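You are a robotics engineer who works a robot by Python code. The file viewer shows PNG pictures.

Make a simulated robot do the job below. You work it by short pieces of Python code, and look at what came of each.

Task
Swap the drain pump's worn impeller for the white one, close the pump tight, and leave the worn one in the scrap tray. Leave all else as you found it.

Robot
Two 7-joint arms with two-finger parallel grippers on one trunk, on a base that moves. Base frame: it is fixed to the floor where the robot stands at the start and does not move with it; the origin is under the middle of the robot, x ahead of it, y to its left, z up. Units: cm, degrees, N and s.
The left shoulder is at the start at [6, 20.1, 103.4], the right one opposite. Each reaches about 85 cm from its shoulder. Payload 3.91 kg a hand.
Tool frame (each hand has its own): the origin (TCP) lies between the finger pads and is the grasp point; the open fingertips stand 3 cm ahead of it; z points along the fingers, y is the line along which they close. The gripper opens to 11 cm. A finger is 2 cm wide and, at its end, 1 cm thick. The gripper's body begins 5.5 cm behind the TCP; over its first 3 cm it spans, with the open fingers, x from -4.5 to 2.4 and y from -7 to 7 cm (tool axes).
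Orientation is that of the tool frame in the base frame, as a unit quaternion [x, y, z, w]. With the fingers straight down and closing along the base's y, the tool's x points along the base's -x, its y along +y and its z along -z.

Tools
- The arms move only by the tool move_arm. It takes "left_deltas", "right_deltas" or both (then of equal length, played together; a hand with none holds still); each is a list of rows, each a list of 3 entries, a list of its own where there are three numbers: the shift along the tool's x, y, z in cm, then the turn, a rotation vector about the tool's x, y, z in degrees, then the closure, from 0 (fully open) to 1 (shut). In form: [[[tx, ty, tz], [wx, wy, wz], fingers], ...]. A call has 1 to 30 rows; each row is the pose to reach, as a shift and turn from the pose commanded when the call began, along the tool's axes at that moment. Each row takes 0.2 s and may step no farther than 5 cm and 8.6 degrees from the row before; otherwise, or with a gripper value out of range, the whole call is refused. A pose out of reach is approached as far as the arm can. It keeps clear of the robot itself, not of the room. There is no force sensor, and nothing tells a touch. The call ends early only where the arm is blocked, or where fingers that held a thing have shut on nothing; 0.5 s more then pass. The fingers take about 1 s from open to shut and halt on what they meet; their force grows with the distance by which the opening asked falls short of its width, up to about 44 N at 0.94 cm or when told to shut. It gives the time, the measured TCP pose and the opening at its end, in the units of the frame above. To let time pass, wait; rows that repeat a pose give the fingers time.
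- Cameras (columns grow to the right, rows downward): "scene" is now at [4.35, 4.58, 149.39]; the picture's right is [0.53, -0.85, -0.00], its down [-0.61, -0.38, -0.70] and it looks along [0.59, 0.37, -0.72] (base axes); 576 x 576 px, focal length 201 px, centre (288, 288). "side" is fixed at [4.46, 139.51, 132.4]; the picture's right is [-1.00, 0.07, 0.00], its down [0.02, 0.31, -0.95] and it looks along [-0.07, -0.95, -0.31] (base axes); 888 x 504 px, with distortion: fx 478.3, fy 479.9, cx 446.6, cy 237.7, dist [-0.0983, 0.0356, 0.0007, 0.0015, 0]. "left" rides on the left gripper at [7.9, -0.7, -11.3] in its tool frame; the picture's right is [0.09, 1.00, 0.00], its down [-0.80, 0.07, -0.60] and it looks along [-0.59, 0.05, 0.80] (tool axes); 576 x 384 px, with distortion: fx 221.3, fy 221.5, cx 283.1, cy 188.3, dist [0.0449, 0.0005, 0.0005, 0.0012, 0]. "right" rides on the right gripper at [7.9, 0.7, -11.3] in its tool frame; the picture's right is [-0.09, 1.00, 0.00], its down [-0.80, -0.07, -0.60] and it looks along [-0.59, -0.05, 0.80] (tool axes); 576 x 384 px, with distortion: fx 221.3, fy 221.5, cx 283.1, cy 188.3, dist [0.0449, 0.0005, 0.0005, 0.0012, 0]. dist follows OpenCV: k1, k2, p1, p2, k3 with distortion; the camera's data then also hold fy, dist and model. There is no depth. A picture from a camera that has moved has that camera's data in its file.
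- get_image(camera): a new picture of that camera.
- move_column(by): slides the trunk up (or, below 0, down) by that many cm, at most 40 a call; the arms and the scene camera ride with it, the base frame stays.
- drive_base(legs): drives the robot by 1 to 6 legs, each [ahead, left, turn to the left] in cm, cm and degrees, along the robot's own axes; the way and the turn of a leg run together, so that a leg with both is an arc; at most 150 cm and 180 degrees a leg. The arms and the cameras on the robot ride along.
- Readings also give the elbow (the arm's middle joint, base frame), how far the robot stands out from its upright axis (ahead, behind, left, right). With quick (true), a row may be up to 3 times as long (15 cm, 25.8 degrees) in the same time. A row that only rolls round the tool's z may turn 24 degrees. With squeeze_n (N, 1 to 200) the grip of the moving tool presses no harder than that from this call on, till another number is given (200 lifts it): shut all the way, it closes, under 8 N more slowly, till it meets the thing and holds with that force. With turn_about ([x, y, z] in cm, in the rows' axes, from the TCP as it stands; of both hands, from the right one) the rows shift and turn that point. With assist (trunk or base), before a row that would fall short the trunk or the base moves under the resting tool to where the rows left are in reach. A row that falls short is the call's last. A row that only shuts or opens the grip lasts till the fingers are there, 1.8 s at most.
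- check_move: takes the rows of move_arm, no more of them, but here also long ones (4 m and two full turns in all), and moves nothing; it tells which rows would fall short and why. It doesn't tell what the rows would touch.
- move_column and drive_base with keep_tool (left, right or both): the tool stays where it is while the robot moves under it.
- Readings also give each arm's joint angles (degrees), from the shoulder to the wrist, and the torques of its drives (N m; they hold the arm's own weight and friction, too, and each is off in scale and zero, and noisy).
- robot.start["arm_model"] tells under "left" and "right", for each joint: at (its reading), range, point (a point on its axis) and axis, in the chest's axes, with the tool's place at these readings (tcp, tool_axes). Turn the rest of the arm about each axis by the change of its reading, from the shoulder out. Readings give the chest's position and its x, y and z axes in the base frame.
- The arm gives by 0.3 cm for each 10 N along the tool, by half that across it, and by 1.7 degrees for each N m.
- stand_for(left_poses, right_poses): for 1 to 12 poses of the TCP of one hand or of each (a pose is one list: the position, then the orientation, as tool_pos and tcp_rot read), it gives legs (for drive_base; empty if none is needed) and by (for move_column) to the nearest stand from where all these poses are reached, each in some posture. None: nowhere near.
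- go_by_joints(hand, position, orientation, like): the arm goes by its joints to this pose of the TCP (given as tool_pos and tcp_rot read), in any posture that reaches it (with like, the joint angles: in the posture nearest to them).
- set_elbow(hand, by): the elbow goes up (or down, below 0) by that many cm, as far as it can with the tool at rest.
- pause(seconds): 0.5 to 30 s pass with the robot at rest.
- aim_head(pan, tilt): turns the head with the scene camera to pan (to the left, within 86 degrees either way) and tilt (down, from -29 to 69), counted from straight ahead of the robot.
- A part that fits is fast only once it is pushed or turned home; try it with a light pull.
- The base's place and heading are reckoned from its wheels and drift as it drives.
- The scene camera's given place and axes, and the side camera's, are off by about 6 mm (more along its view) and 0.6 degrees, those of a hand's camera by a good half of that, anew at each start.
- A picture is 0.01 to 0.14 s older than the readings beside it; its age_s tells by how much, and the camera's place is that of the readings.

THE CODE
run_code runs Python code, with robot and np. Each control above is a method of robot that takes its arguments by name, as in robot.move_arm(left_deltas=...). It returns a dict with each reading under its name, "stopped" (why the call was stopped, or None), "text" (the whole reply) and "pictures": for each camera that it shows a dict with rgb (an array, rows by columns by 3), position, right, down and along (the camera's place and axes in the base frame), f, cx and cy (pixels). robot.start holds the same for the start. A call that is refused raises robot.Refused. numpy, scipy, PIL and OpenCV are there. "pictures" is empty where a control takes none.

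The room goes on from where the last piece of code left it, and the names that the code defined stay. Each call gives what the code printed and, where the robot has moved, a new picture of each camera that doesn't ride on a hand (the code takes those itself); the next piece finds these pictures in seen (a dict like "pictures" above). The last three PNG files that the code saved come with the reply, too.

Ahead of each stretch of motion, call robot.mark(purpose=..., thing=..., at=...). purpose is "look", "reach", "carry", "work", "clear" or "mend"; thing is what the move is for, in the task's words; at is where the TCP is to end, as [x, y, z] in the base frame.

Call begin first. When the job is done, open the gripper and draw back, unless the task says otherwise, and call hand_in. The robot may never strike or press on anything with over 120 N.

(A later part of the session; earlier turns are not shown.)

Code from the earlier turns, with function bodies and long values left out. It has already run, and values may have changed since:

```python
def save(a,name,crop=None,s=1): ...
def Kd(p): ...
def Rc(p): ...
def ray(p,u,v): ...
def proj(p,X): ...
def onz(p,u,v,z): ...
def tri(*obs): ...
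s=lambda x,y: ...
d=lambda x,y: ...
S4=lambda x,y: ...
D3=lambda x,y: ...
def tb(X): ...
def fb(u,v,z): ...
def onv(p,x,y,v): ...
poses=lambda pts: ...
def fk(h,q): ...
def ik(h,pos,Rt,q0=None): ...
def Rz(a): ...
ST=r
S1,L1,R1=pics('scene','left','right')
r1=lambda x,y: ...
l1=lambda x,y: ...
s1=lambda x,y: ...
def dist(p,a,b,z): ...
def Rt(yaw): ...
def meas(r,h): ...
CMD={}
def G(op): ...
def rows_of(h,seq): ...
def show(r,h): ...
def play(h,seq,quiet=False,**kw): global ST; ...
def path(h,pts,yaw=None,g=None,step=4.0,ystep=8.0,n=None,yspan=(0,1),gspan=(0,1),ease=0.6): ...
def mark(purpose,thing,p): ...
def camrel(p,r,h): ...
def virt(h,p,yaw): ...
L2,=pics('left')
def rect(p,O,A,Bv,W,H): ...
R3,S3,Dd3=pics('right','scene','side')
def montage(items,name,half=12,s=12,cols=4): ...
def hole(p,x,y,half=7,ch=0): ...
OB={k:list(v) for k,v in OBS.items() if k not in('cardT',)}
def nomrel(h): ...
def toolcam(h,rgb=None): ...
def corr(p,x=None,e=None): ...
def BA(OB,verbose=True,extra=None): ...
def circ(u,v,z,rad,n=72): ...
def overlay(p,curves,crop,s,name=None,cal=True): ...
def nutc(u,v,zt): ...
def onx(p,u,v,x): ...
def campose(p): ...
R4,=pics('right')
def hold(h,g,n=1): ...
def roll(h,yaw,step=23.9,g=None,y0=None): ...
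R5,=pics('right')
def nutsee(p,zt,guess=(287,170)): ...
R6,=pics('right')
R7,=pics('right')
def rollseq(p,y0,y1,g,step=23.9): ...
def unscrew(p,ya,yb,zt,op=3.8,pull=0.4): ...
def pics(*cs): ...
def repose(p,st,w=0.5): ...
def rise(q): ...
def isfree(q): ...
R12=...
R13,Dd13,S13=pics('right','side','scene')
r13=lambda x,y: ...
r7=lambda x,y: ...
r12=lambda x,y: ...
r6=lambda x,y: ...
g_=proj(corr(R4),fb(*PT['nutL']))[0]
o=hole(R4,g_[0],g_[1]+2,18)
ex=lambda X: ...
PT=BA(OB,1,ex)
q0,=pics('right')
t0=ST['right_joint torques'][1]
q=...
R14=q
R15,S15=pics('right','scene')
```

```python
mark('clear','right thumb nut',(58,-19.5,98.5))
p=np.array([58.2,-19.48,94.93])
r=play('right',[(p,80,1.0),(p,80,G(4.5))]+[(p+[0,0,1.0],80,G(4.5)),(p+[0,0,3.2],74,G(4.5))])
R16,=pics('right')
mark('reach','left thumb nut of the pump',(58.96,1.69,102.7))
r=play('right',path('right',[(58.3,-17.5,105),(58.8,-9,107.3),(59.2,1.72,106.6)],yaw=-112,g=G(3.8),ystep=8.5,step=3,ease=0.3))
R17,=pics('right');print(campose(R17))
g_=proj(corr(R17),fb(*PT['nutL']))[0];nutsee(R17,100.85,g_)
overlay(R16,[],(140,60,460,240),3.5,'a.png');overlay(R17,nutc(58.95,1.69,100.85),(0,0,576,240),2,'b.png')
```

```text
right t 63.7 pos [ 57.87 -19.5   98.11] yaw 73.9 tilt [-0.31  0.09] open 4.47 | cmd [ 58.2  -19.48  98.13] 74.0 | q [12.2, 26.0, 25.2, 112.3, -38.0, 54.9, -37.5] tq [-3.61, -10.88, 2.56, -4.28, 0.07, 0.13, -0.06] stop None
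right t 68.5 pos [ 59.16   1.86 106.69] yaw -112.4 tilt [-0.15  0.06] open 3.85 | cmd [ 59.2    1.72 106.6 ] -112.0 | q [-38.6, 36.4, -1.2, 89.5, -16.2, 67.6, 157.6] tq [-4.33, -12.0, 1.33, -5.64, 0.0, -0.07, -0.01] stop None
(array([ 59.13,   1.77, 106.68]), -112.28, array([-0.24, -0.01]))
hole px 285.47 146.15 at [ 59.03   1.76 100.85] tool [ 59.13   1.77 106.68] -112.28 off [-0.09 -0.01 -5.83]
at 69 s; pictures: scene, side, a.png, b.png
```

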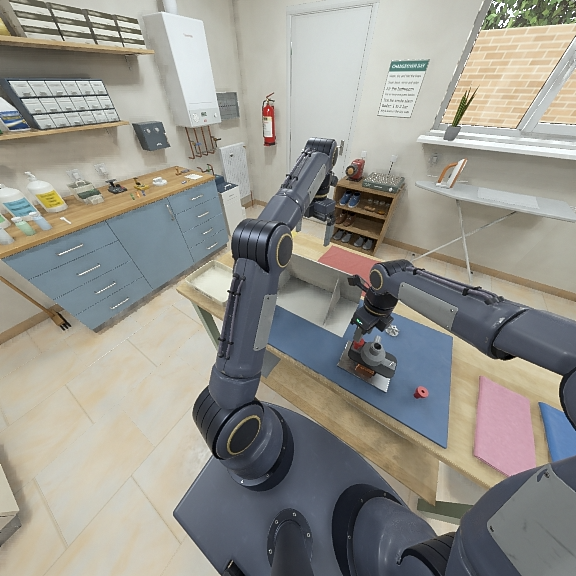

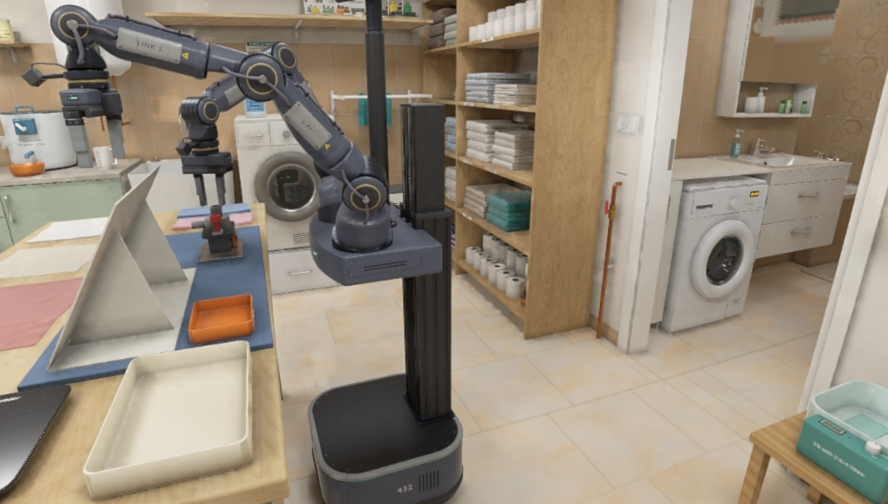

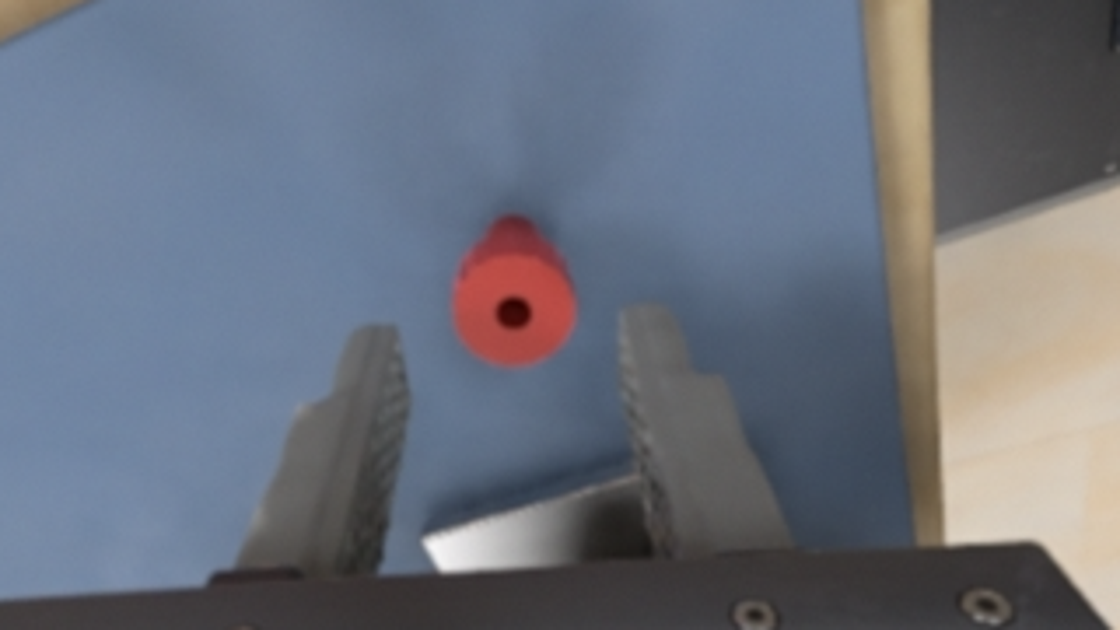

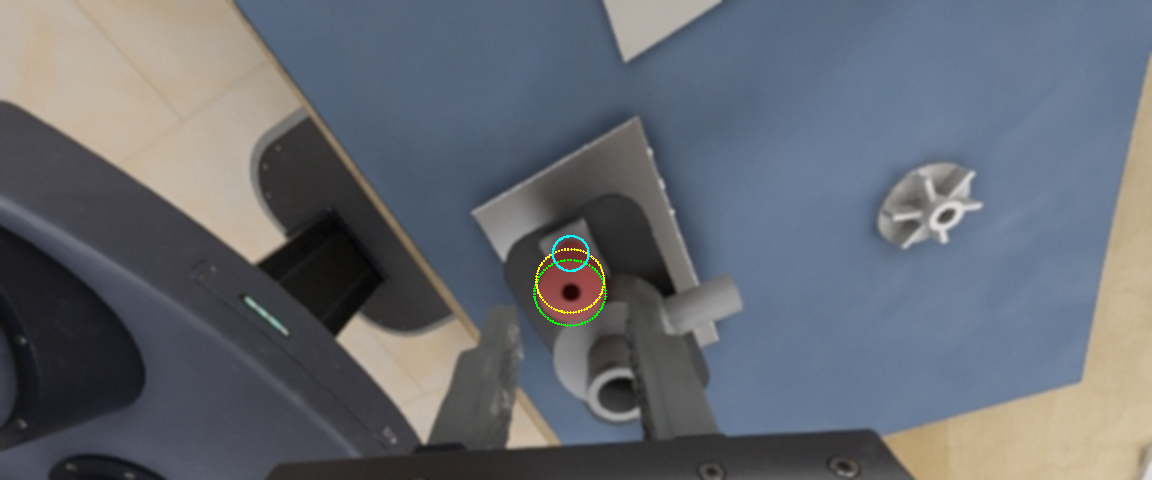

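```python
pL=np.array([59.11,1.70,102.66])
r=play('right',path('right',[pL],yaw=-116,step=1.6)+[(pL,-116,1.0)])
R18,=pics('right');nutsee(R18,100.85)
mark('work','unscrew the left thumb nut',(58.96,1.69,102.7))
if 2.4<ST['right_opening']<2.95 and not r['stopped']:
    r=play('right',rollseq(pL,-116,-108,1.0)+rollseq(pL,-108,190,1.0))
R19,S19,Dd19=pics('right','scene','side');nutsee(R19,100.96)
overlay(R19,[],(100,0,500,240),3,'a.png');save(S19['rgb'],'b.png',(320,255,420,375),8);save(Dd19['rgb'],'c.png',(135,130,255,250),8)
```

```text
right t 70.6 pos [ 58.94   1.65 102.7 ] yaw -116.0 tilt [-0.11 -0.04] open 2.68 | cmd [ 59.11   1.7  102.66] -116.0 | q [-37.5, 39.0, -1.4, 93.3, -17.4, 60.9, 162.3] tq [-5.52, -10.51, 1.88, -4.72, 0.39, 0.2, 0.07] stop None
hole px 286.02 170.07 at [ 59.05   1.73 100.85] tool [ 59.03   1.68 102.7 ] -115.97 off [ 0.02  0.05 -1.85]
right t 73.9 pos [ 58.96   1.64 102.79] yaw -169.5 tilt [0.01 0.11] open 2.68 | cmd [ 59.11   1.7  102.66] 190.0 | q [0.8, 55.4, 59.8, 93.2, -58.3, 82.8, -115.1] tq [-5.61, -11.95, 5.24, -3.07, 0.27, -0.2, -0.05] stop None
hole px 286.67 170.03 at [ 59.     1.65 100.96] tool [ 58.93   1.68 102.8 ] -169.56 off [ 0.07 -0.03 -1.84]
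at 74 s; pictures: scene, side, a.png, b.png, c.png
```

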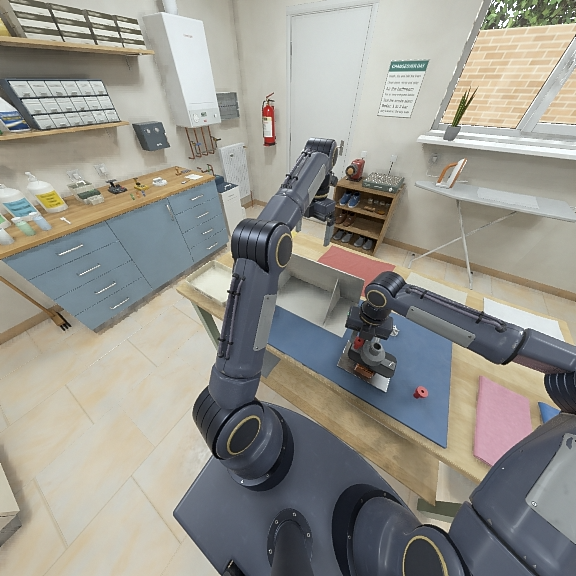

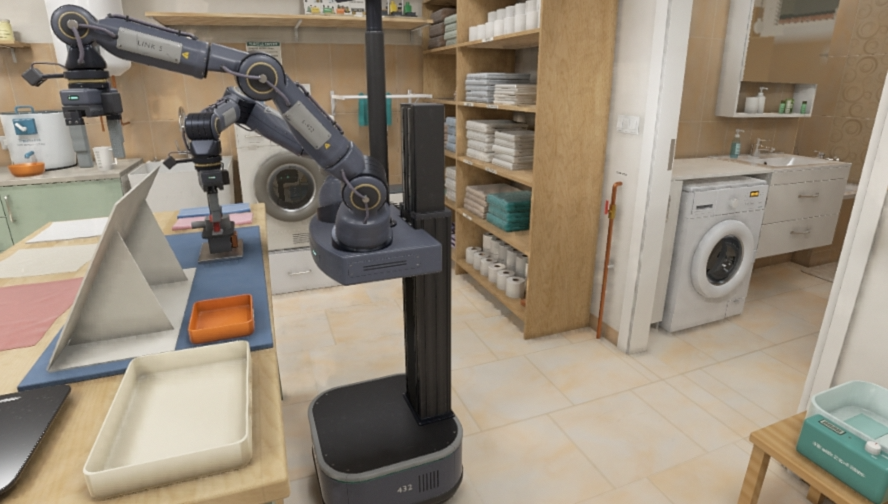

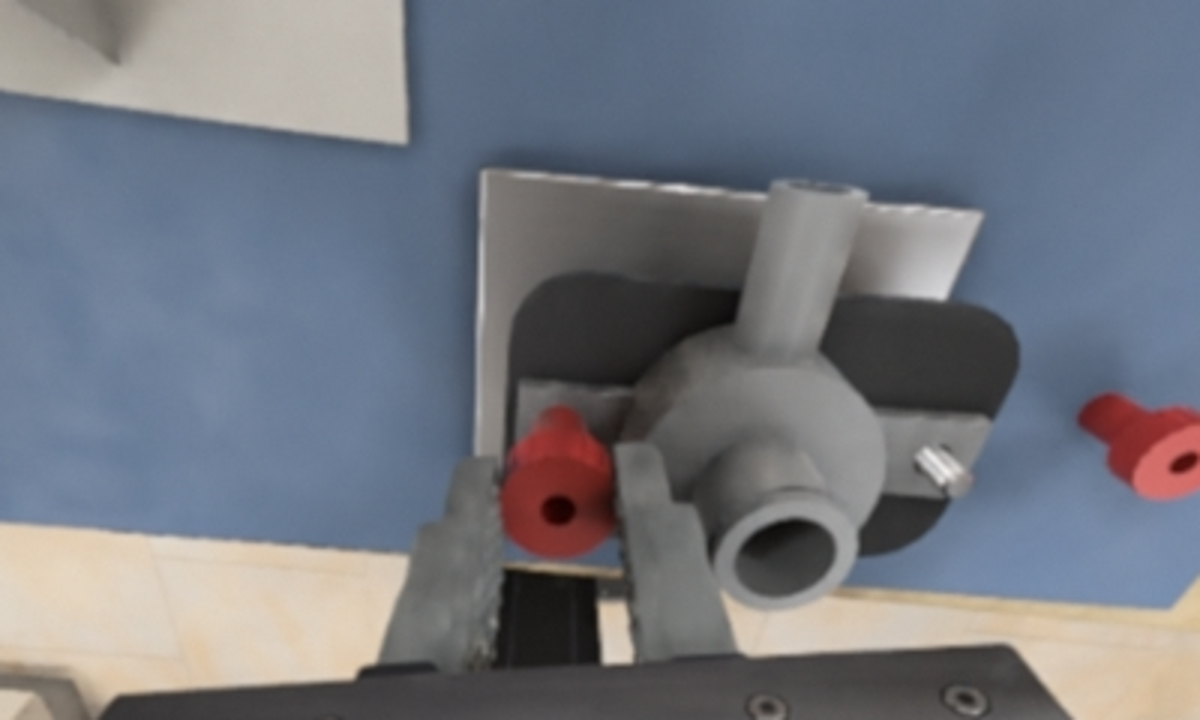

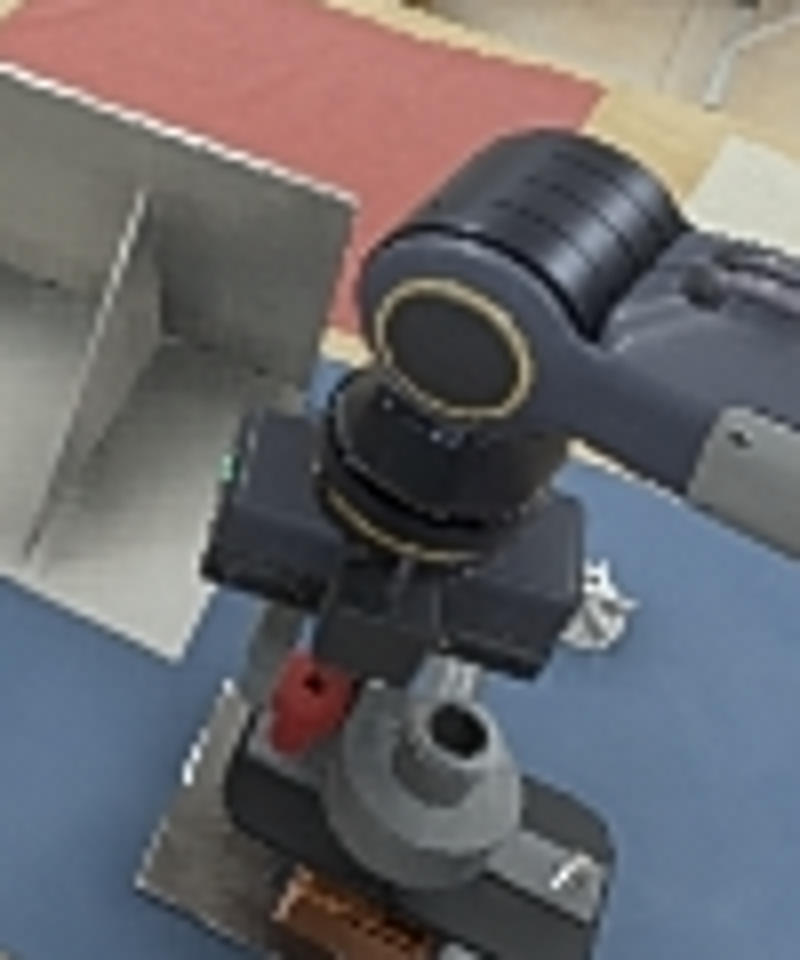

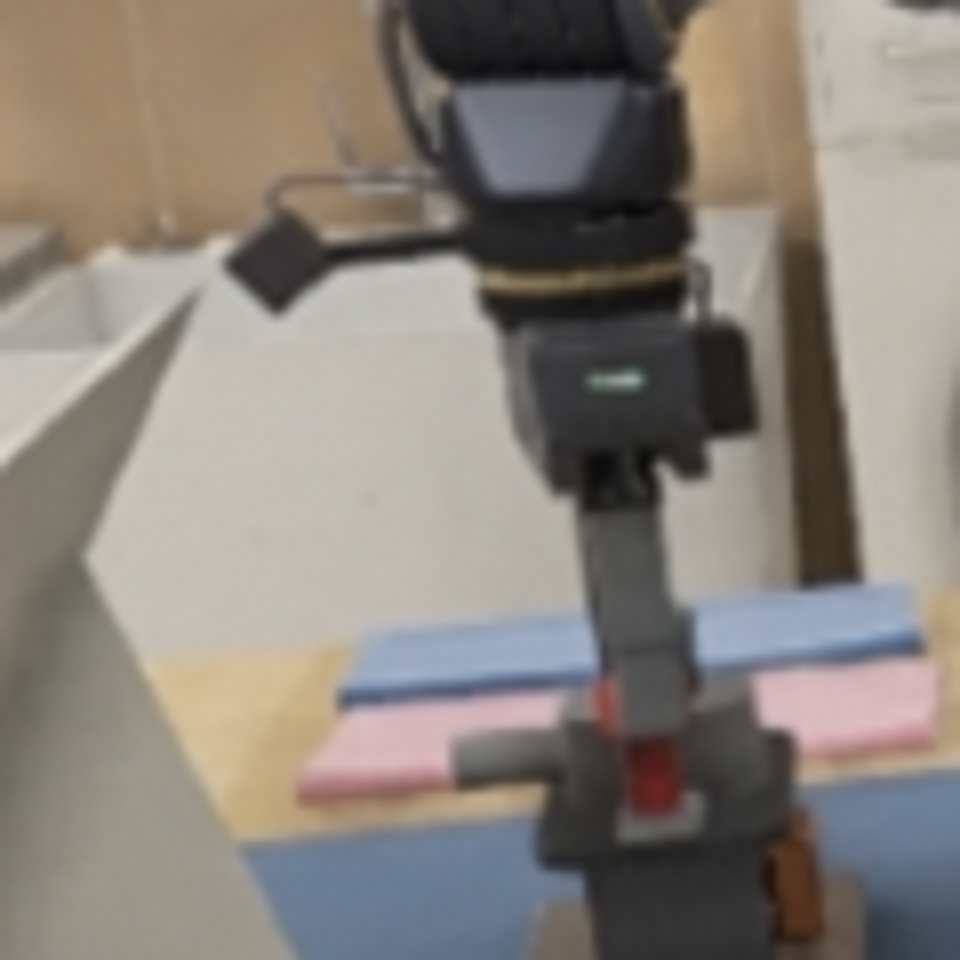

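```python
def unscrew(p,ya,yb,zt,op=3.7,pull=0.5):
    p=np.array(p,float);c=CMD['right']
    pre=[(p,c['yaw'],G(op))]*2
    r=play('right',pre+rollseq(p,c['yaw'],ya,G(op))+[(p,ya,1.0)])
    if r['stopped'] or not 2.4<r['right_opening']<2.95: raise RuntimeError('grip')
    q,=pics('right');nutsee(q,zt)
    seq=rollseq(p,ya,yb-16,1.0)+[(p+[0,0,pull/2],yb-8,1.0),(p+[0,0,pull],yb,1.0)] if pull else rollseq(p,ya,yb,1.0)
    r=play('right',seq)
    if r['stopped']: raise RuntimeError('stopped')
    q,=pics('right');nutsee(q,zt+.1);return q
degL=306
for k in range(5):
    dz=0.125*degL/360;pull=0.5 if degL+310>1200 else 0
    R20=unscrew(pL+[0,0,dz+0.02],-116,194,100.85+dz,pull=pull);degL+=310
    lag=CMD['right']['p'][2]-campose(R20)[0][2];print('== deg',degL,'lag %.2f'%lag)
    if pull and lag<0.13: break
overlay(R20,[],(100,0,500,240),3,'a.png')
```

```text
right t 78.1 pos [ 58.94   1.67 102.78] yaw -116.2 tilt [0.11 0.04] open 2.68 | cmd [ 59.11   1.7  102.79] -116.0 | q [-38.3, 38.8, -2.5, 93.4, -16.8, 60.8, 162.0] tq [-5.09, -12.13, 2.48, -5.02, 0.65, 0.4, -0.05] stop None
hole px 286.00 169.24 at [ 58.99   1.75 100.96] tool [ 58.95   1.68 102.87] -116.16 off [ 0.04  0.08 -1.91]
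right t 81.1 pos [ 58.84   1.61 102.98] yaw -166.0 tilt [ 0.11 -0.  ] open 2.68 | cmd [ 59.11   1.7  102.79] 194.0 | q [1.4, 56.0, 61.2, 93.3, -59.0, 83.7, -118.4] tq [-5.09, -12.79, 4.38, -3.48, -0.1, -0.12, -0.05] stop None
hole px 286.35 169.26 at [ 58.96   1.6  101.06] tool [ 58.89   1.61 102.99] -165.92 off [ 0.07 -0.   -1.94]
== deg 616 lag -0.21
right t 85.2 pos [ 58.9    1.68 103.04] yaw -116.1 tilt [-0.36 -0.03] open 2.64 | cmd [ 59.11   1.7  102.89] -116.0 | q [-37.5, 38.9, -1.4, 92.8, -17.2, 61.8, 162.2] tq [-4.99, -12.43, 1.83, -5.49, 0.17, -0.04, -0.05] stop None
hole px 285.96 169.57 at [ 58.93   1.68 101.06] tool [ 58.94   1.67 103.05] -116.06 off [-0.01  0.01 -1.98]
right t 88.4 pos [ 58.96   1.7  103.18] yaw -165.5 tilt [0.12 0.11] open 2.62 | cmd [ 59.11   1.7  102.89] 194.0 | q [1.4, 56.0, 61.4, 93.1, -59.1, 84.0, -118.7] tq [-4.55, -11.7, 4.24, -2.96, -0.04, 0.02, -0.08] stop None
hole px 286.35 169.53 at [ 58.91   1.71 101.16] tool [ 58.9    1.72 103.16] -165.48 off [ 0.01 -0.01 -1.99]
== deg 926 lag -0.26
right t 92.7 pos [ 58.99   1.72 103.16] yaw -115.9 tilt [-0.04  0.11] open 2.65 | cmd [ 59.11   1.7  103.  ] -116.0 | q [-37.8, 38.7, -1.7, 93.1, -17.2, 61.4, 162.0] tq [-5.11, -12.49, 1.35, -4.72, 0.12, 0.44, 0.02] stop None
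hole px 286.06 170.33 at [ 58.98   1.71 101.17] tool [ 59.     1.72 103.11] -115.89 off [-0.02 -0.01 -1.94]
right t 96.2 pos [ 58.85   1.74 103.25] yaw -166.0 tilt [-0.13 -0.34] open 2.64 | cmd [ 59.11   1.7  103.5 ] 194.0 | q [0.9, 55.9, 61.2, 92.7, -58.7, 84.5, -118.6] tq [-7.24, -17.24, 8.77, -5.15, 0.3, -0.32, -0.07] stop None
hole px 286.46 170.27 at [ 58.89   1.71 101.27] tool [ 58.93   1.75 103.24] -165.88 off [-0.04 -0.04 -1.97]
== deg 1236 lag 0.26
right t 100.6 pos [ 58.89   1.59 103.25] yaw -116.2 tilt [-0.17 -0.19] open 2.69 | cmd [ 59.11   1.7  103.11] -116.0 | q [-37.4, 38.6, -1.0, 92.7, -17.5, 62.2, 162.7] tq [-6.0, -12.25, 2.19, -4.88, 0.47, 0.29, 0.05] stop None
hole px 285.98 168.54 at [ 58.85   1.65 101.28] tool [ 58.84   1.61 103.33] -116.18 off [ 0.01  0.04 -2.06]
right t 104.0 pos [ 58.89   1.67 103.62] yaw -165.9 tilt [-0.12 -0.11] open 2.69 | cmd [ 59.11   1.7  103.61] 194.0 | q [1.2, 55.7, 61.9, 92.5, -58.5, 85.0, -118.8] tq [-5.91, -13.26, 5.08, -3.85, 0.0, 0.09, 0.02] stop None
hole px 286.37 168.57 at [ 58.87   1.67 101.38] tool [ 58.93   1.7  103.61] -165.75 off [-0.06 -0.03 -2.23]
== deg 1546 lag -0.00
at 104 s; pictures: scene, side, a.png
```

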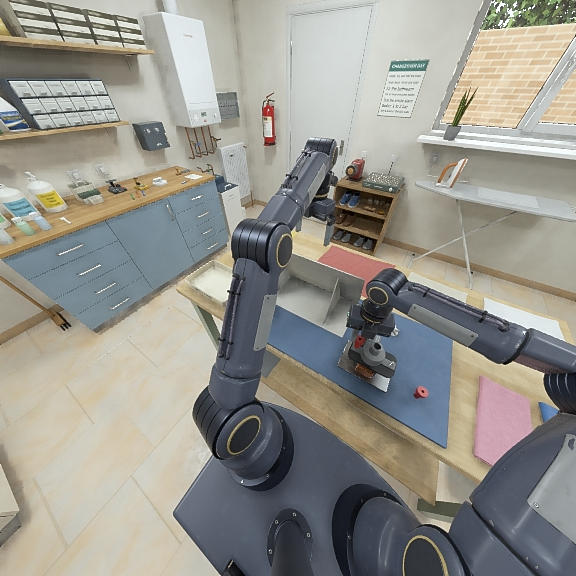

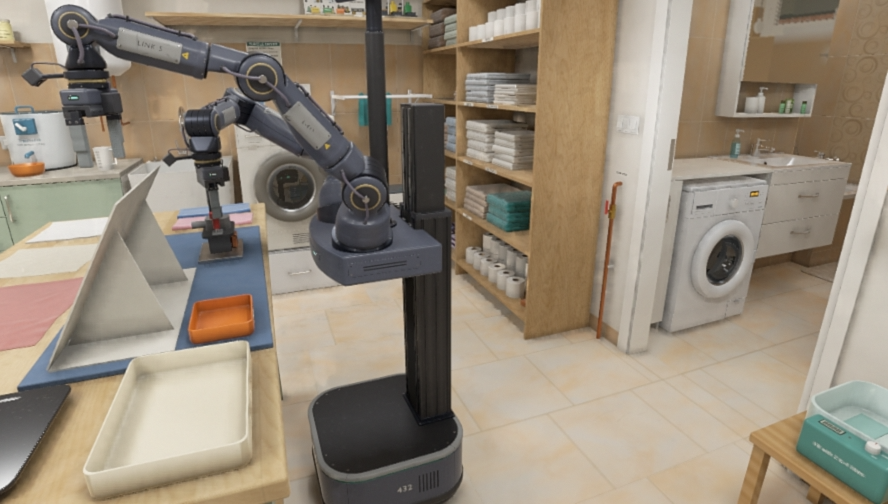

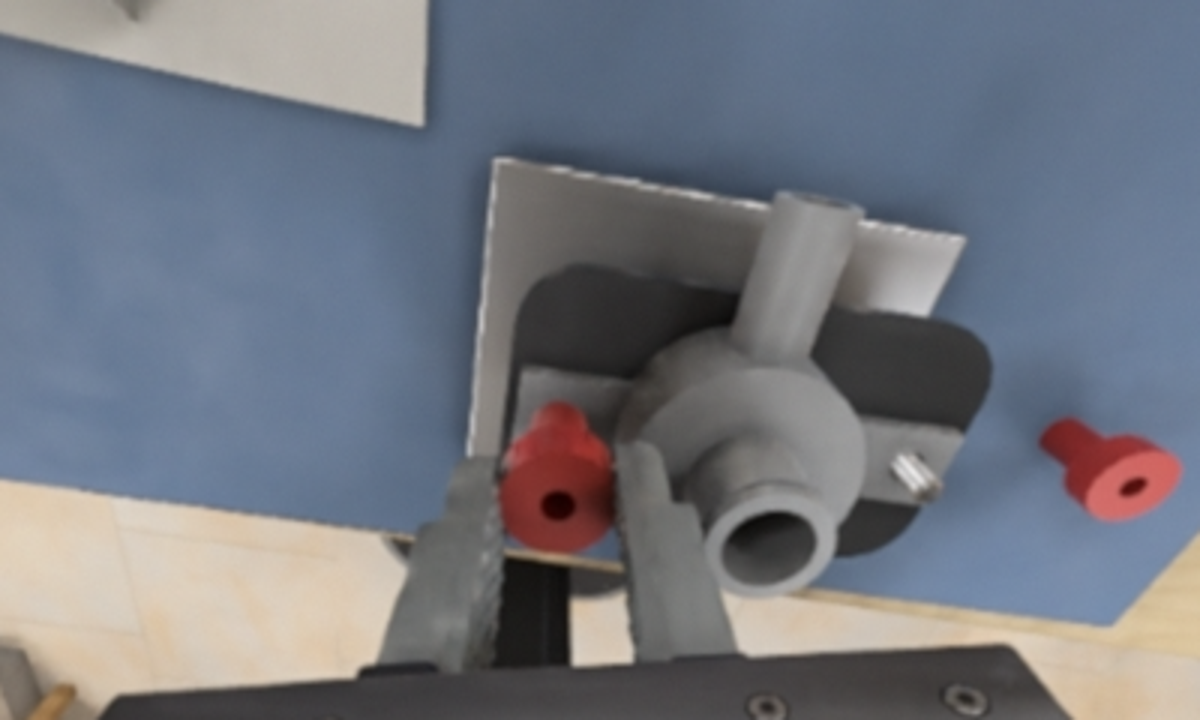

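```python
mark('carry','left thumb nut, held aside',(57,-25,108))
r=play('right',path('right',[(59.11,1.7,104.3)],step=0.5))
q,=pics('right')
assert CMD['right']['p'][2]-campose(q)[0][2]<0.25
r=play('right',path('right',[(59.11,1.7,107.5)],yaw=186,step=2))
R21,Dd21=pics('right','side')
r=play('right',path('right',[(58.9,0.5,110),(58.3,-8,110.5),(57.2,-25,108)],yaw=180,step=4))
R22,=pics('right')
overlay(R21,[],(200,40,460,220),4.5,'a.png');overlay(R22,[],(0,0,400,240),3,'b.png');save(Dd21['rgb'],'c.png',(180,170,260,265),9)
```

```text
right t 104.7 pos [ 58.81   1.7  104.39] yaw -166.0 tilt [0. 0.] open 2.69 | cmd [ 59.11   1.7  104.3 ] 194.0 | q [1.1, 55.0, 62.3, 92.1, -57.9, 85.7, -119.0] tq [-5.81, -13.33, 5.12, -3.96, 0.05, 0.11, -0.05] stop None
right t 105.5 pos [ 58.93   1.7  107.69] yaw -174.1 tilt [0. 0.] open 2.69 | cmd [ 59.11   1.7  107.5 ] 186.0 | q [-0.7, 51.8, 62.3, 88.9, -54.2, 88.5, -113.0] tq [-4.69, -13.73, 4.74, -4.3, 0.05, 0.13, -0.08] stop None
right t 108.0 pos [ 57.06 -25.   108.08] yaw 179.9 tilt [-0.17 -0.32] open 2.69 | cmd [ 57.2 -25.  108. ] 180.0 | q [54.7, 30.2, 80.6, 106.0, -48.1, 84.0, -141.1] tq [-4.02, -10.96, 4.0, -4.4, -0.07, 0.13, 0.02] stop None
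at 108 s; pictures: scene, side, a.png, b.png, c.png
```

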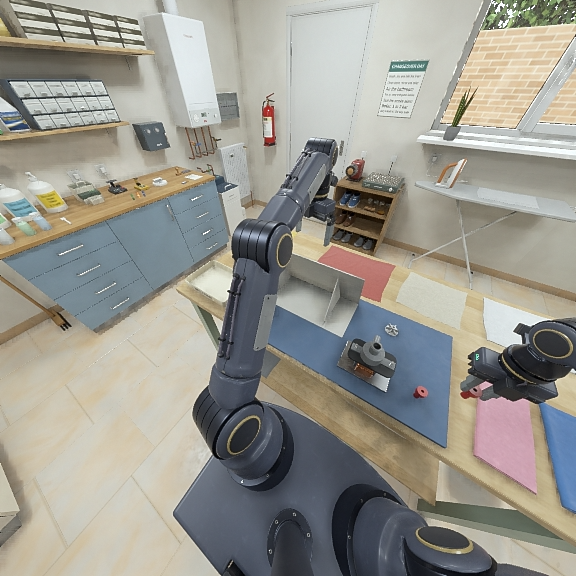

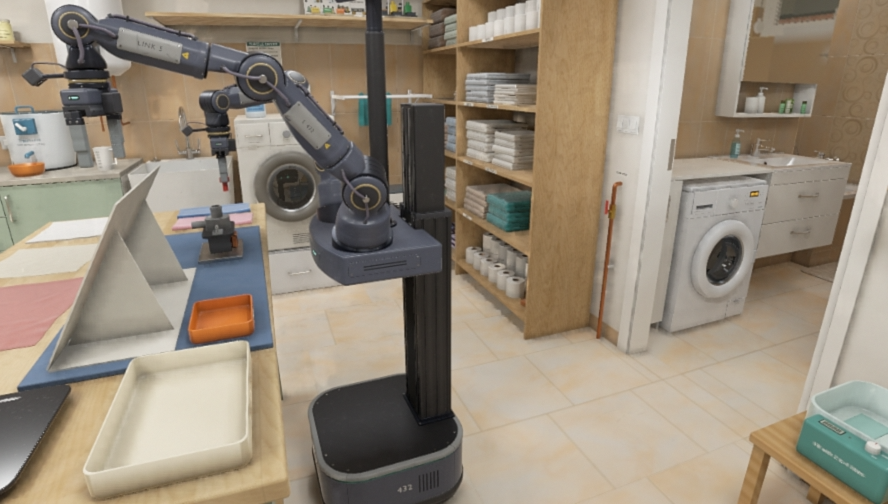

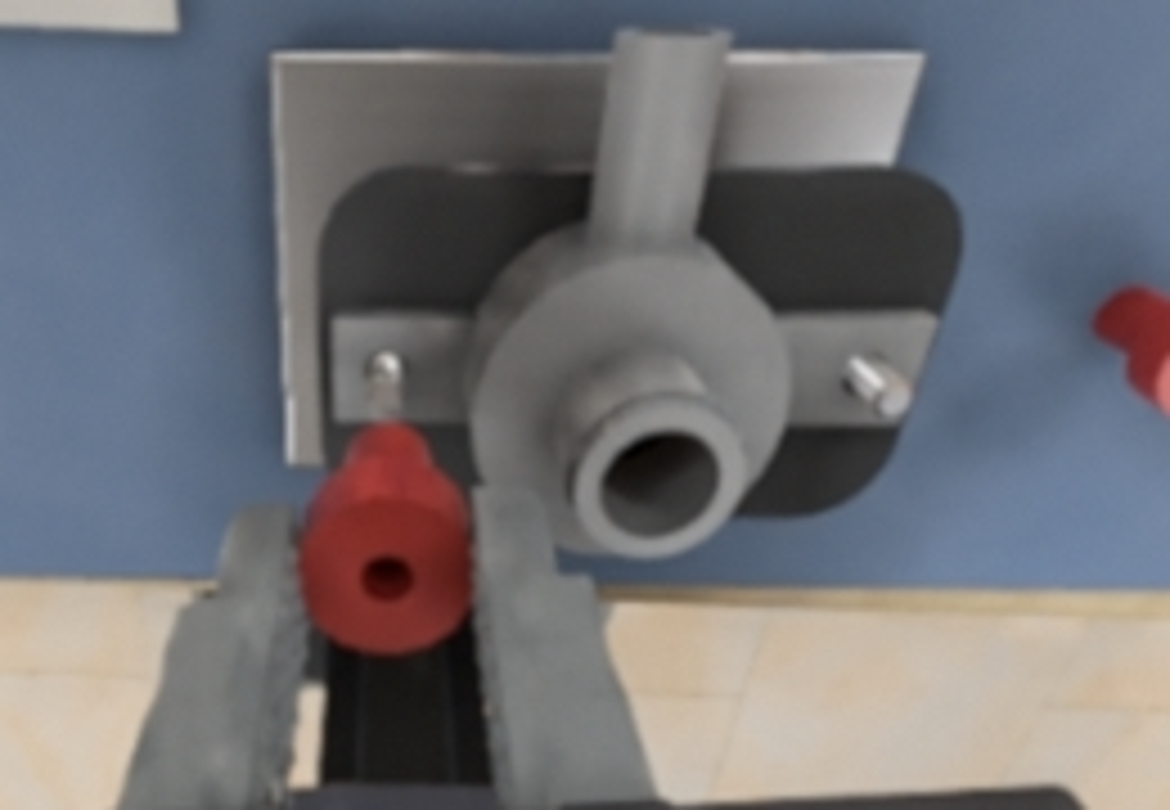

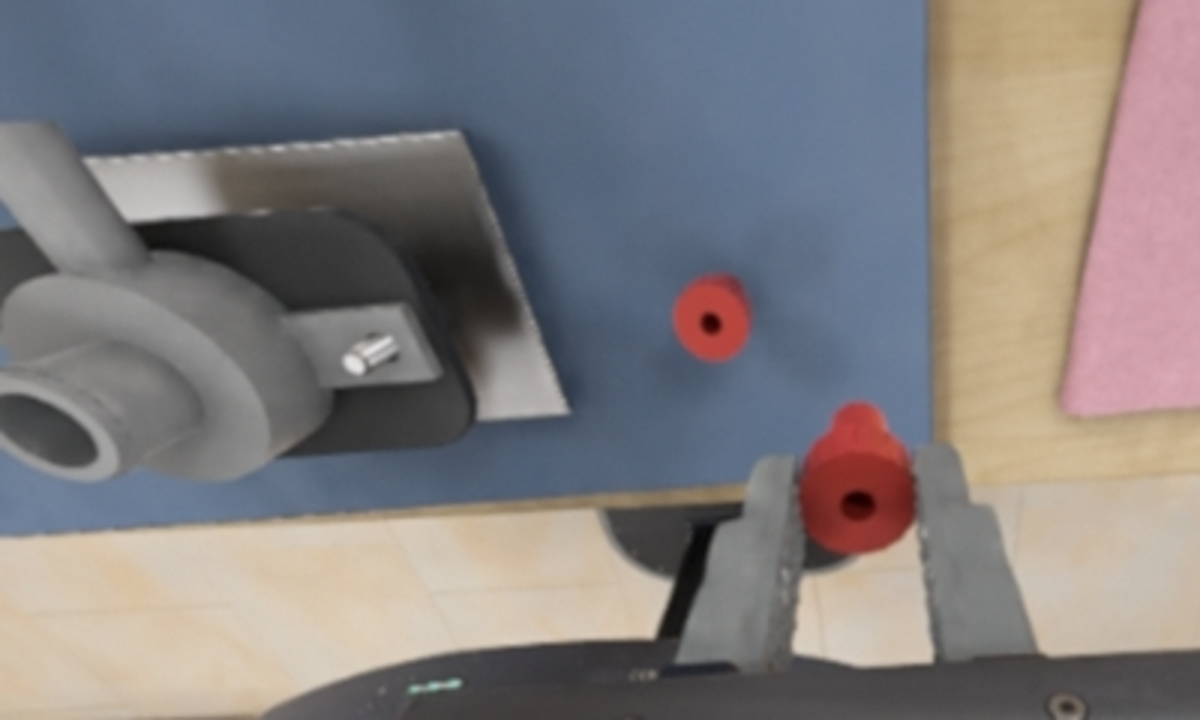

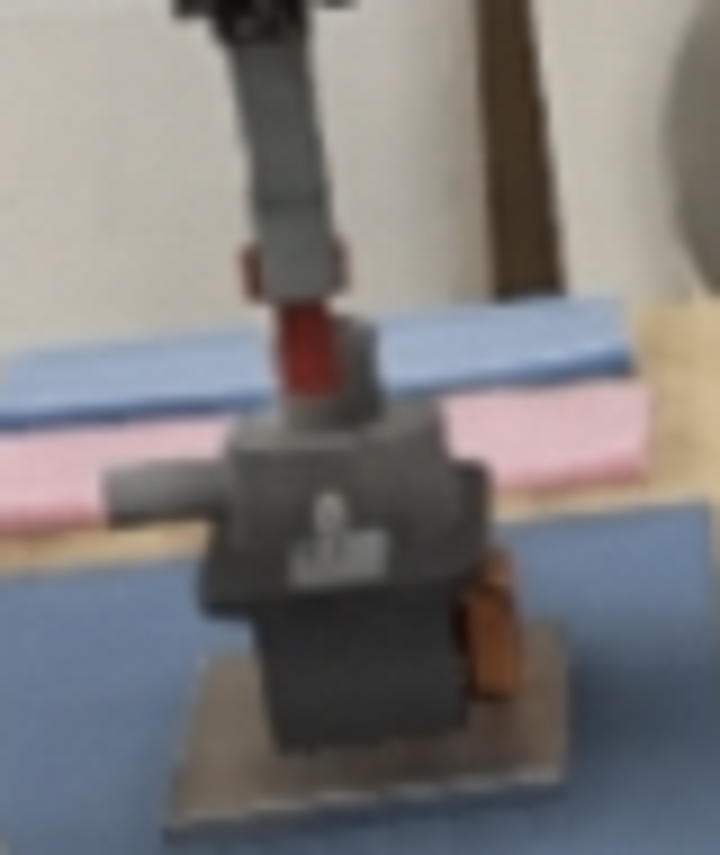

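```python
mark('reach','pump cover',(58.96,-3.29,102.8))
seq=path('left',[(62,14,121),(59.2,-0.5,113),(58.98,-3.25,107)],yaw=0,g=G(4.6),ystep=8.4,step=4,gspan=(0,0.7),ease=0.5)
print(len(seq))
r=play('left',seq[:15]);L3,=pics('left')
r=play('left',seq[15:]);L4,R23=pics('left','right');print(campose(L4))
cvc=[circ(58.96,-3.29,102.22,1.5),circ(58.96,-3.29,102.22,1.05),circ(58.96,-3.29,99.35,3.2),circ(58.97,-9.07,97.9,.3),circ(58.95,1.69,97.9,.3)]
overlay(L3,cvc,(0,0,576,240),2,'a.png');overlay(L4,cvc,(160,30,410,220),4.5,'b.png')
```

```text
20
left t 111.6 pos [ 59.48   0.51 114.25] yaw 41.7 tilt [-0.11 -0.02] open 4.6 | cmd [ 59.34   0.76 114.33] 41.8 | q [-29.8, 28.1, 8.3, 85.2, -19.9, 80.2, 85.2] tq [-4.47, -10.71, 2.08, -5.91, 0.02, 0.06, -0.01] stop None
left t 113.8 pos [ 58.9   -3.36 107.04] yaw 0.0 tilt [-0.13 -0.1 ] open 4.6 | cmd [ 58.98  -3.25 107.  ] 0.0 | q [-26.4, 35.9, 15.5, 90.3, -25.7, 70.3, 52.3] tq [-4.18, -12.73, 2.33, -5.47, 0.07, 0.02, 0.01] stop None
(array([ 58.93,  -3.29, 107.04]), -0.02, array([-0.07, -0.09]))
at 114 s; pictures: scene, side, a.png, b.png
```

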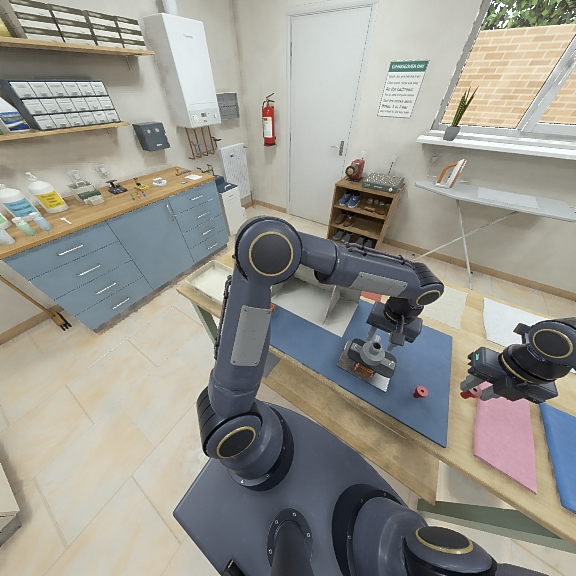

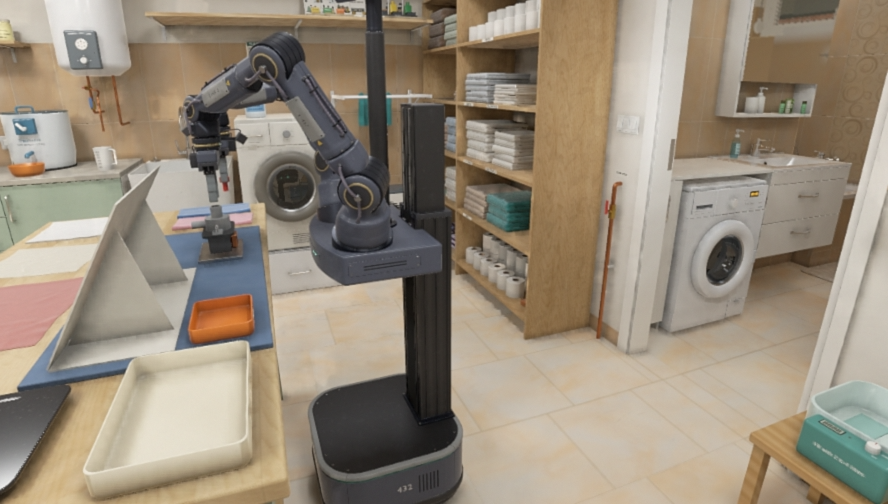

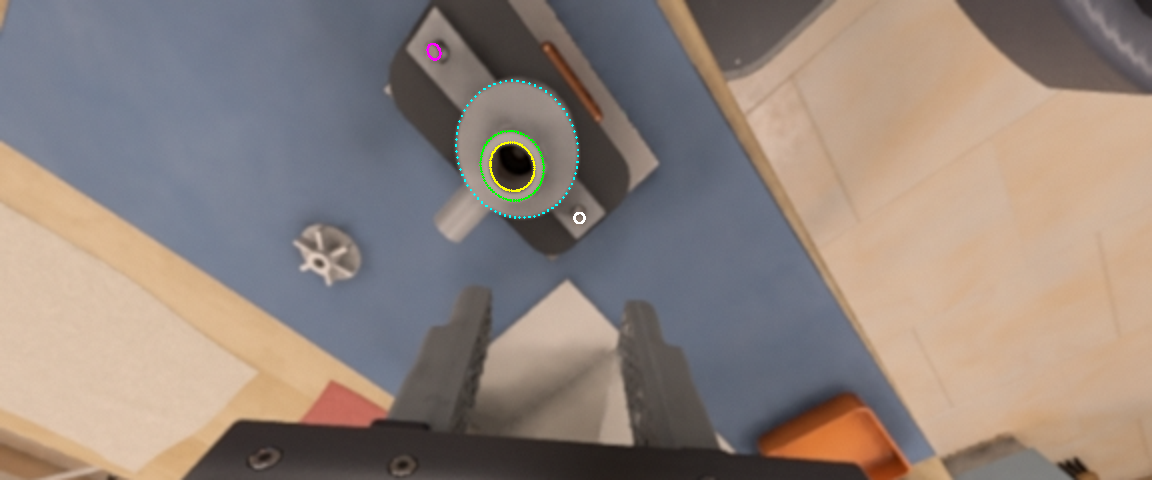

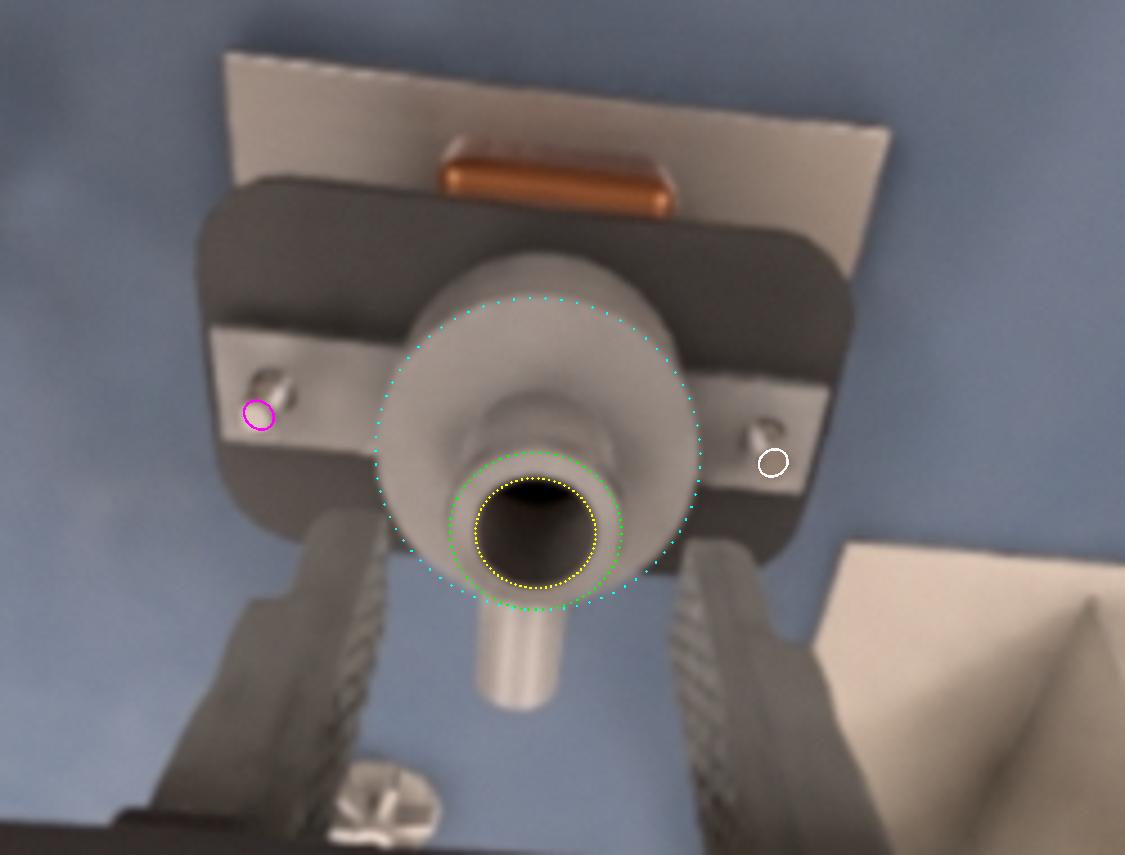

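```python
pC=np.array([59.02,-3.24,102.72])
r=play('left',path('left',[pC],g=G(3.8),step=2)+[(pC,0,1.0)],squeeze_n=30)
L5,R24=pics('left','right');print(campose(L5));COVER_GRIP=campose(L5)
assert 2.5<r['left_opening']<3.1
mark('carry','pump cover to the mat',(55.5,17,95.8))
r=play('left',path('left',[pC+[0,0,0.7]],step=0.4))
L6,=pics('left');print(campose(L6))
if CMD['left']['p'][2]-campose(L6)[0][2]<0.25:
    r=play('left',path('left',[pC+[0,0,5.0]],step=1.5))
L7,R25,Dd25=pics('left','right','side');print(campose(L7))
overlay(L5,cvc,(160,30,410,220),4.5,'a.png');overlay(R25,[],(0,0,300,240),4,'b.png');save(Dd25['rgb'],'c.png',(180,170,260,265),9)
```

```text
left t 116.1 pos [ 58.86  -3.47 102.62] yaw 0.0 tilt [-0.32  0.17] open 2.95 | cmd [ 59.02  -3.24 102.72] 0.0 | q [-25.9, 39.1, 13.9, 94.2, -27.5, 63.5, 53.8] tq [-4.75, -12.45, 2.51, -4.54, 0.21, -0.13, 0.03] stop None
(array([ 58.93,  -3.43, 102.62]), -0.01, array([-0.22,  0.14]))
left t 117.0 pos [ 58.92  -3.33 103.39] yaw 0.0 tilt [-0.15 -0.21] open 2.95 | cmd [ 59.02  -3.24 103.42] 0.0 | q [-25.8, 38.4, 14.2, 93.6, -27.0, 64.6, 53.3] tq [-4.43, -12.79, 2.73, -5.25, 0.11, 0.04, -0.04] stop None
(array([ 58.92,  -3.28, 103.45]), -0.01, array([-0.15, -0.16]))
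left t 118.1 pos [ 58.87  -3.4  107.74] yaw 0.0 tilt [-0.15 -0.21] open 2.95 | cmd [ 59.02  -3.24 107.72] 0.0 | q [-27.0, 35.3, 15.1, 89.6, -25.0, 71.5, 51.9] tq [-4.35, -12.13, 2.56, -5.54, 0.1, 0.08, 0.0] stop None
(array([ 58.91,  -3.34, 107.75]), 0.02, array([-0.15, -0.15]))
at 118 s; pictures: scene, side, a.png, b.png, c.png
```

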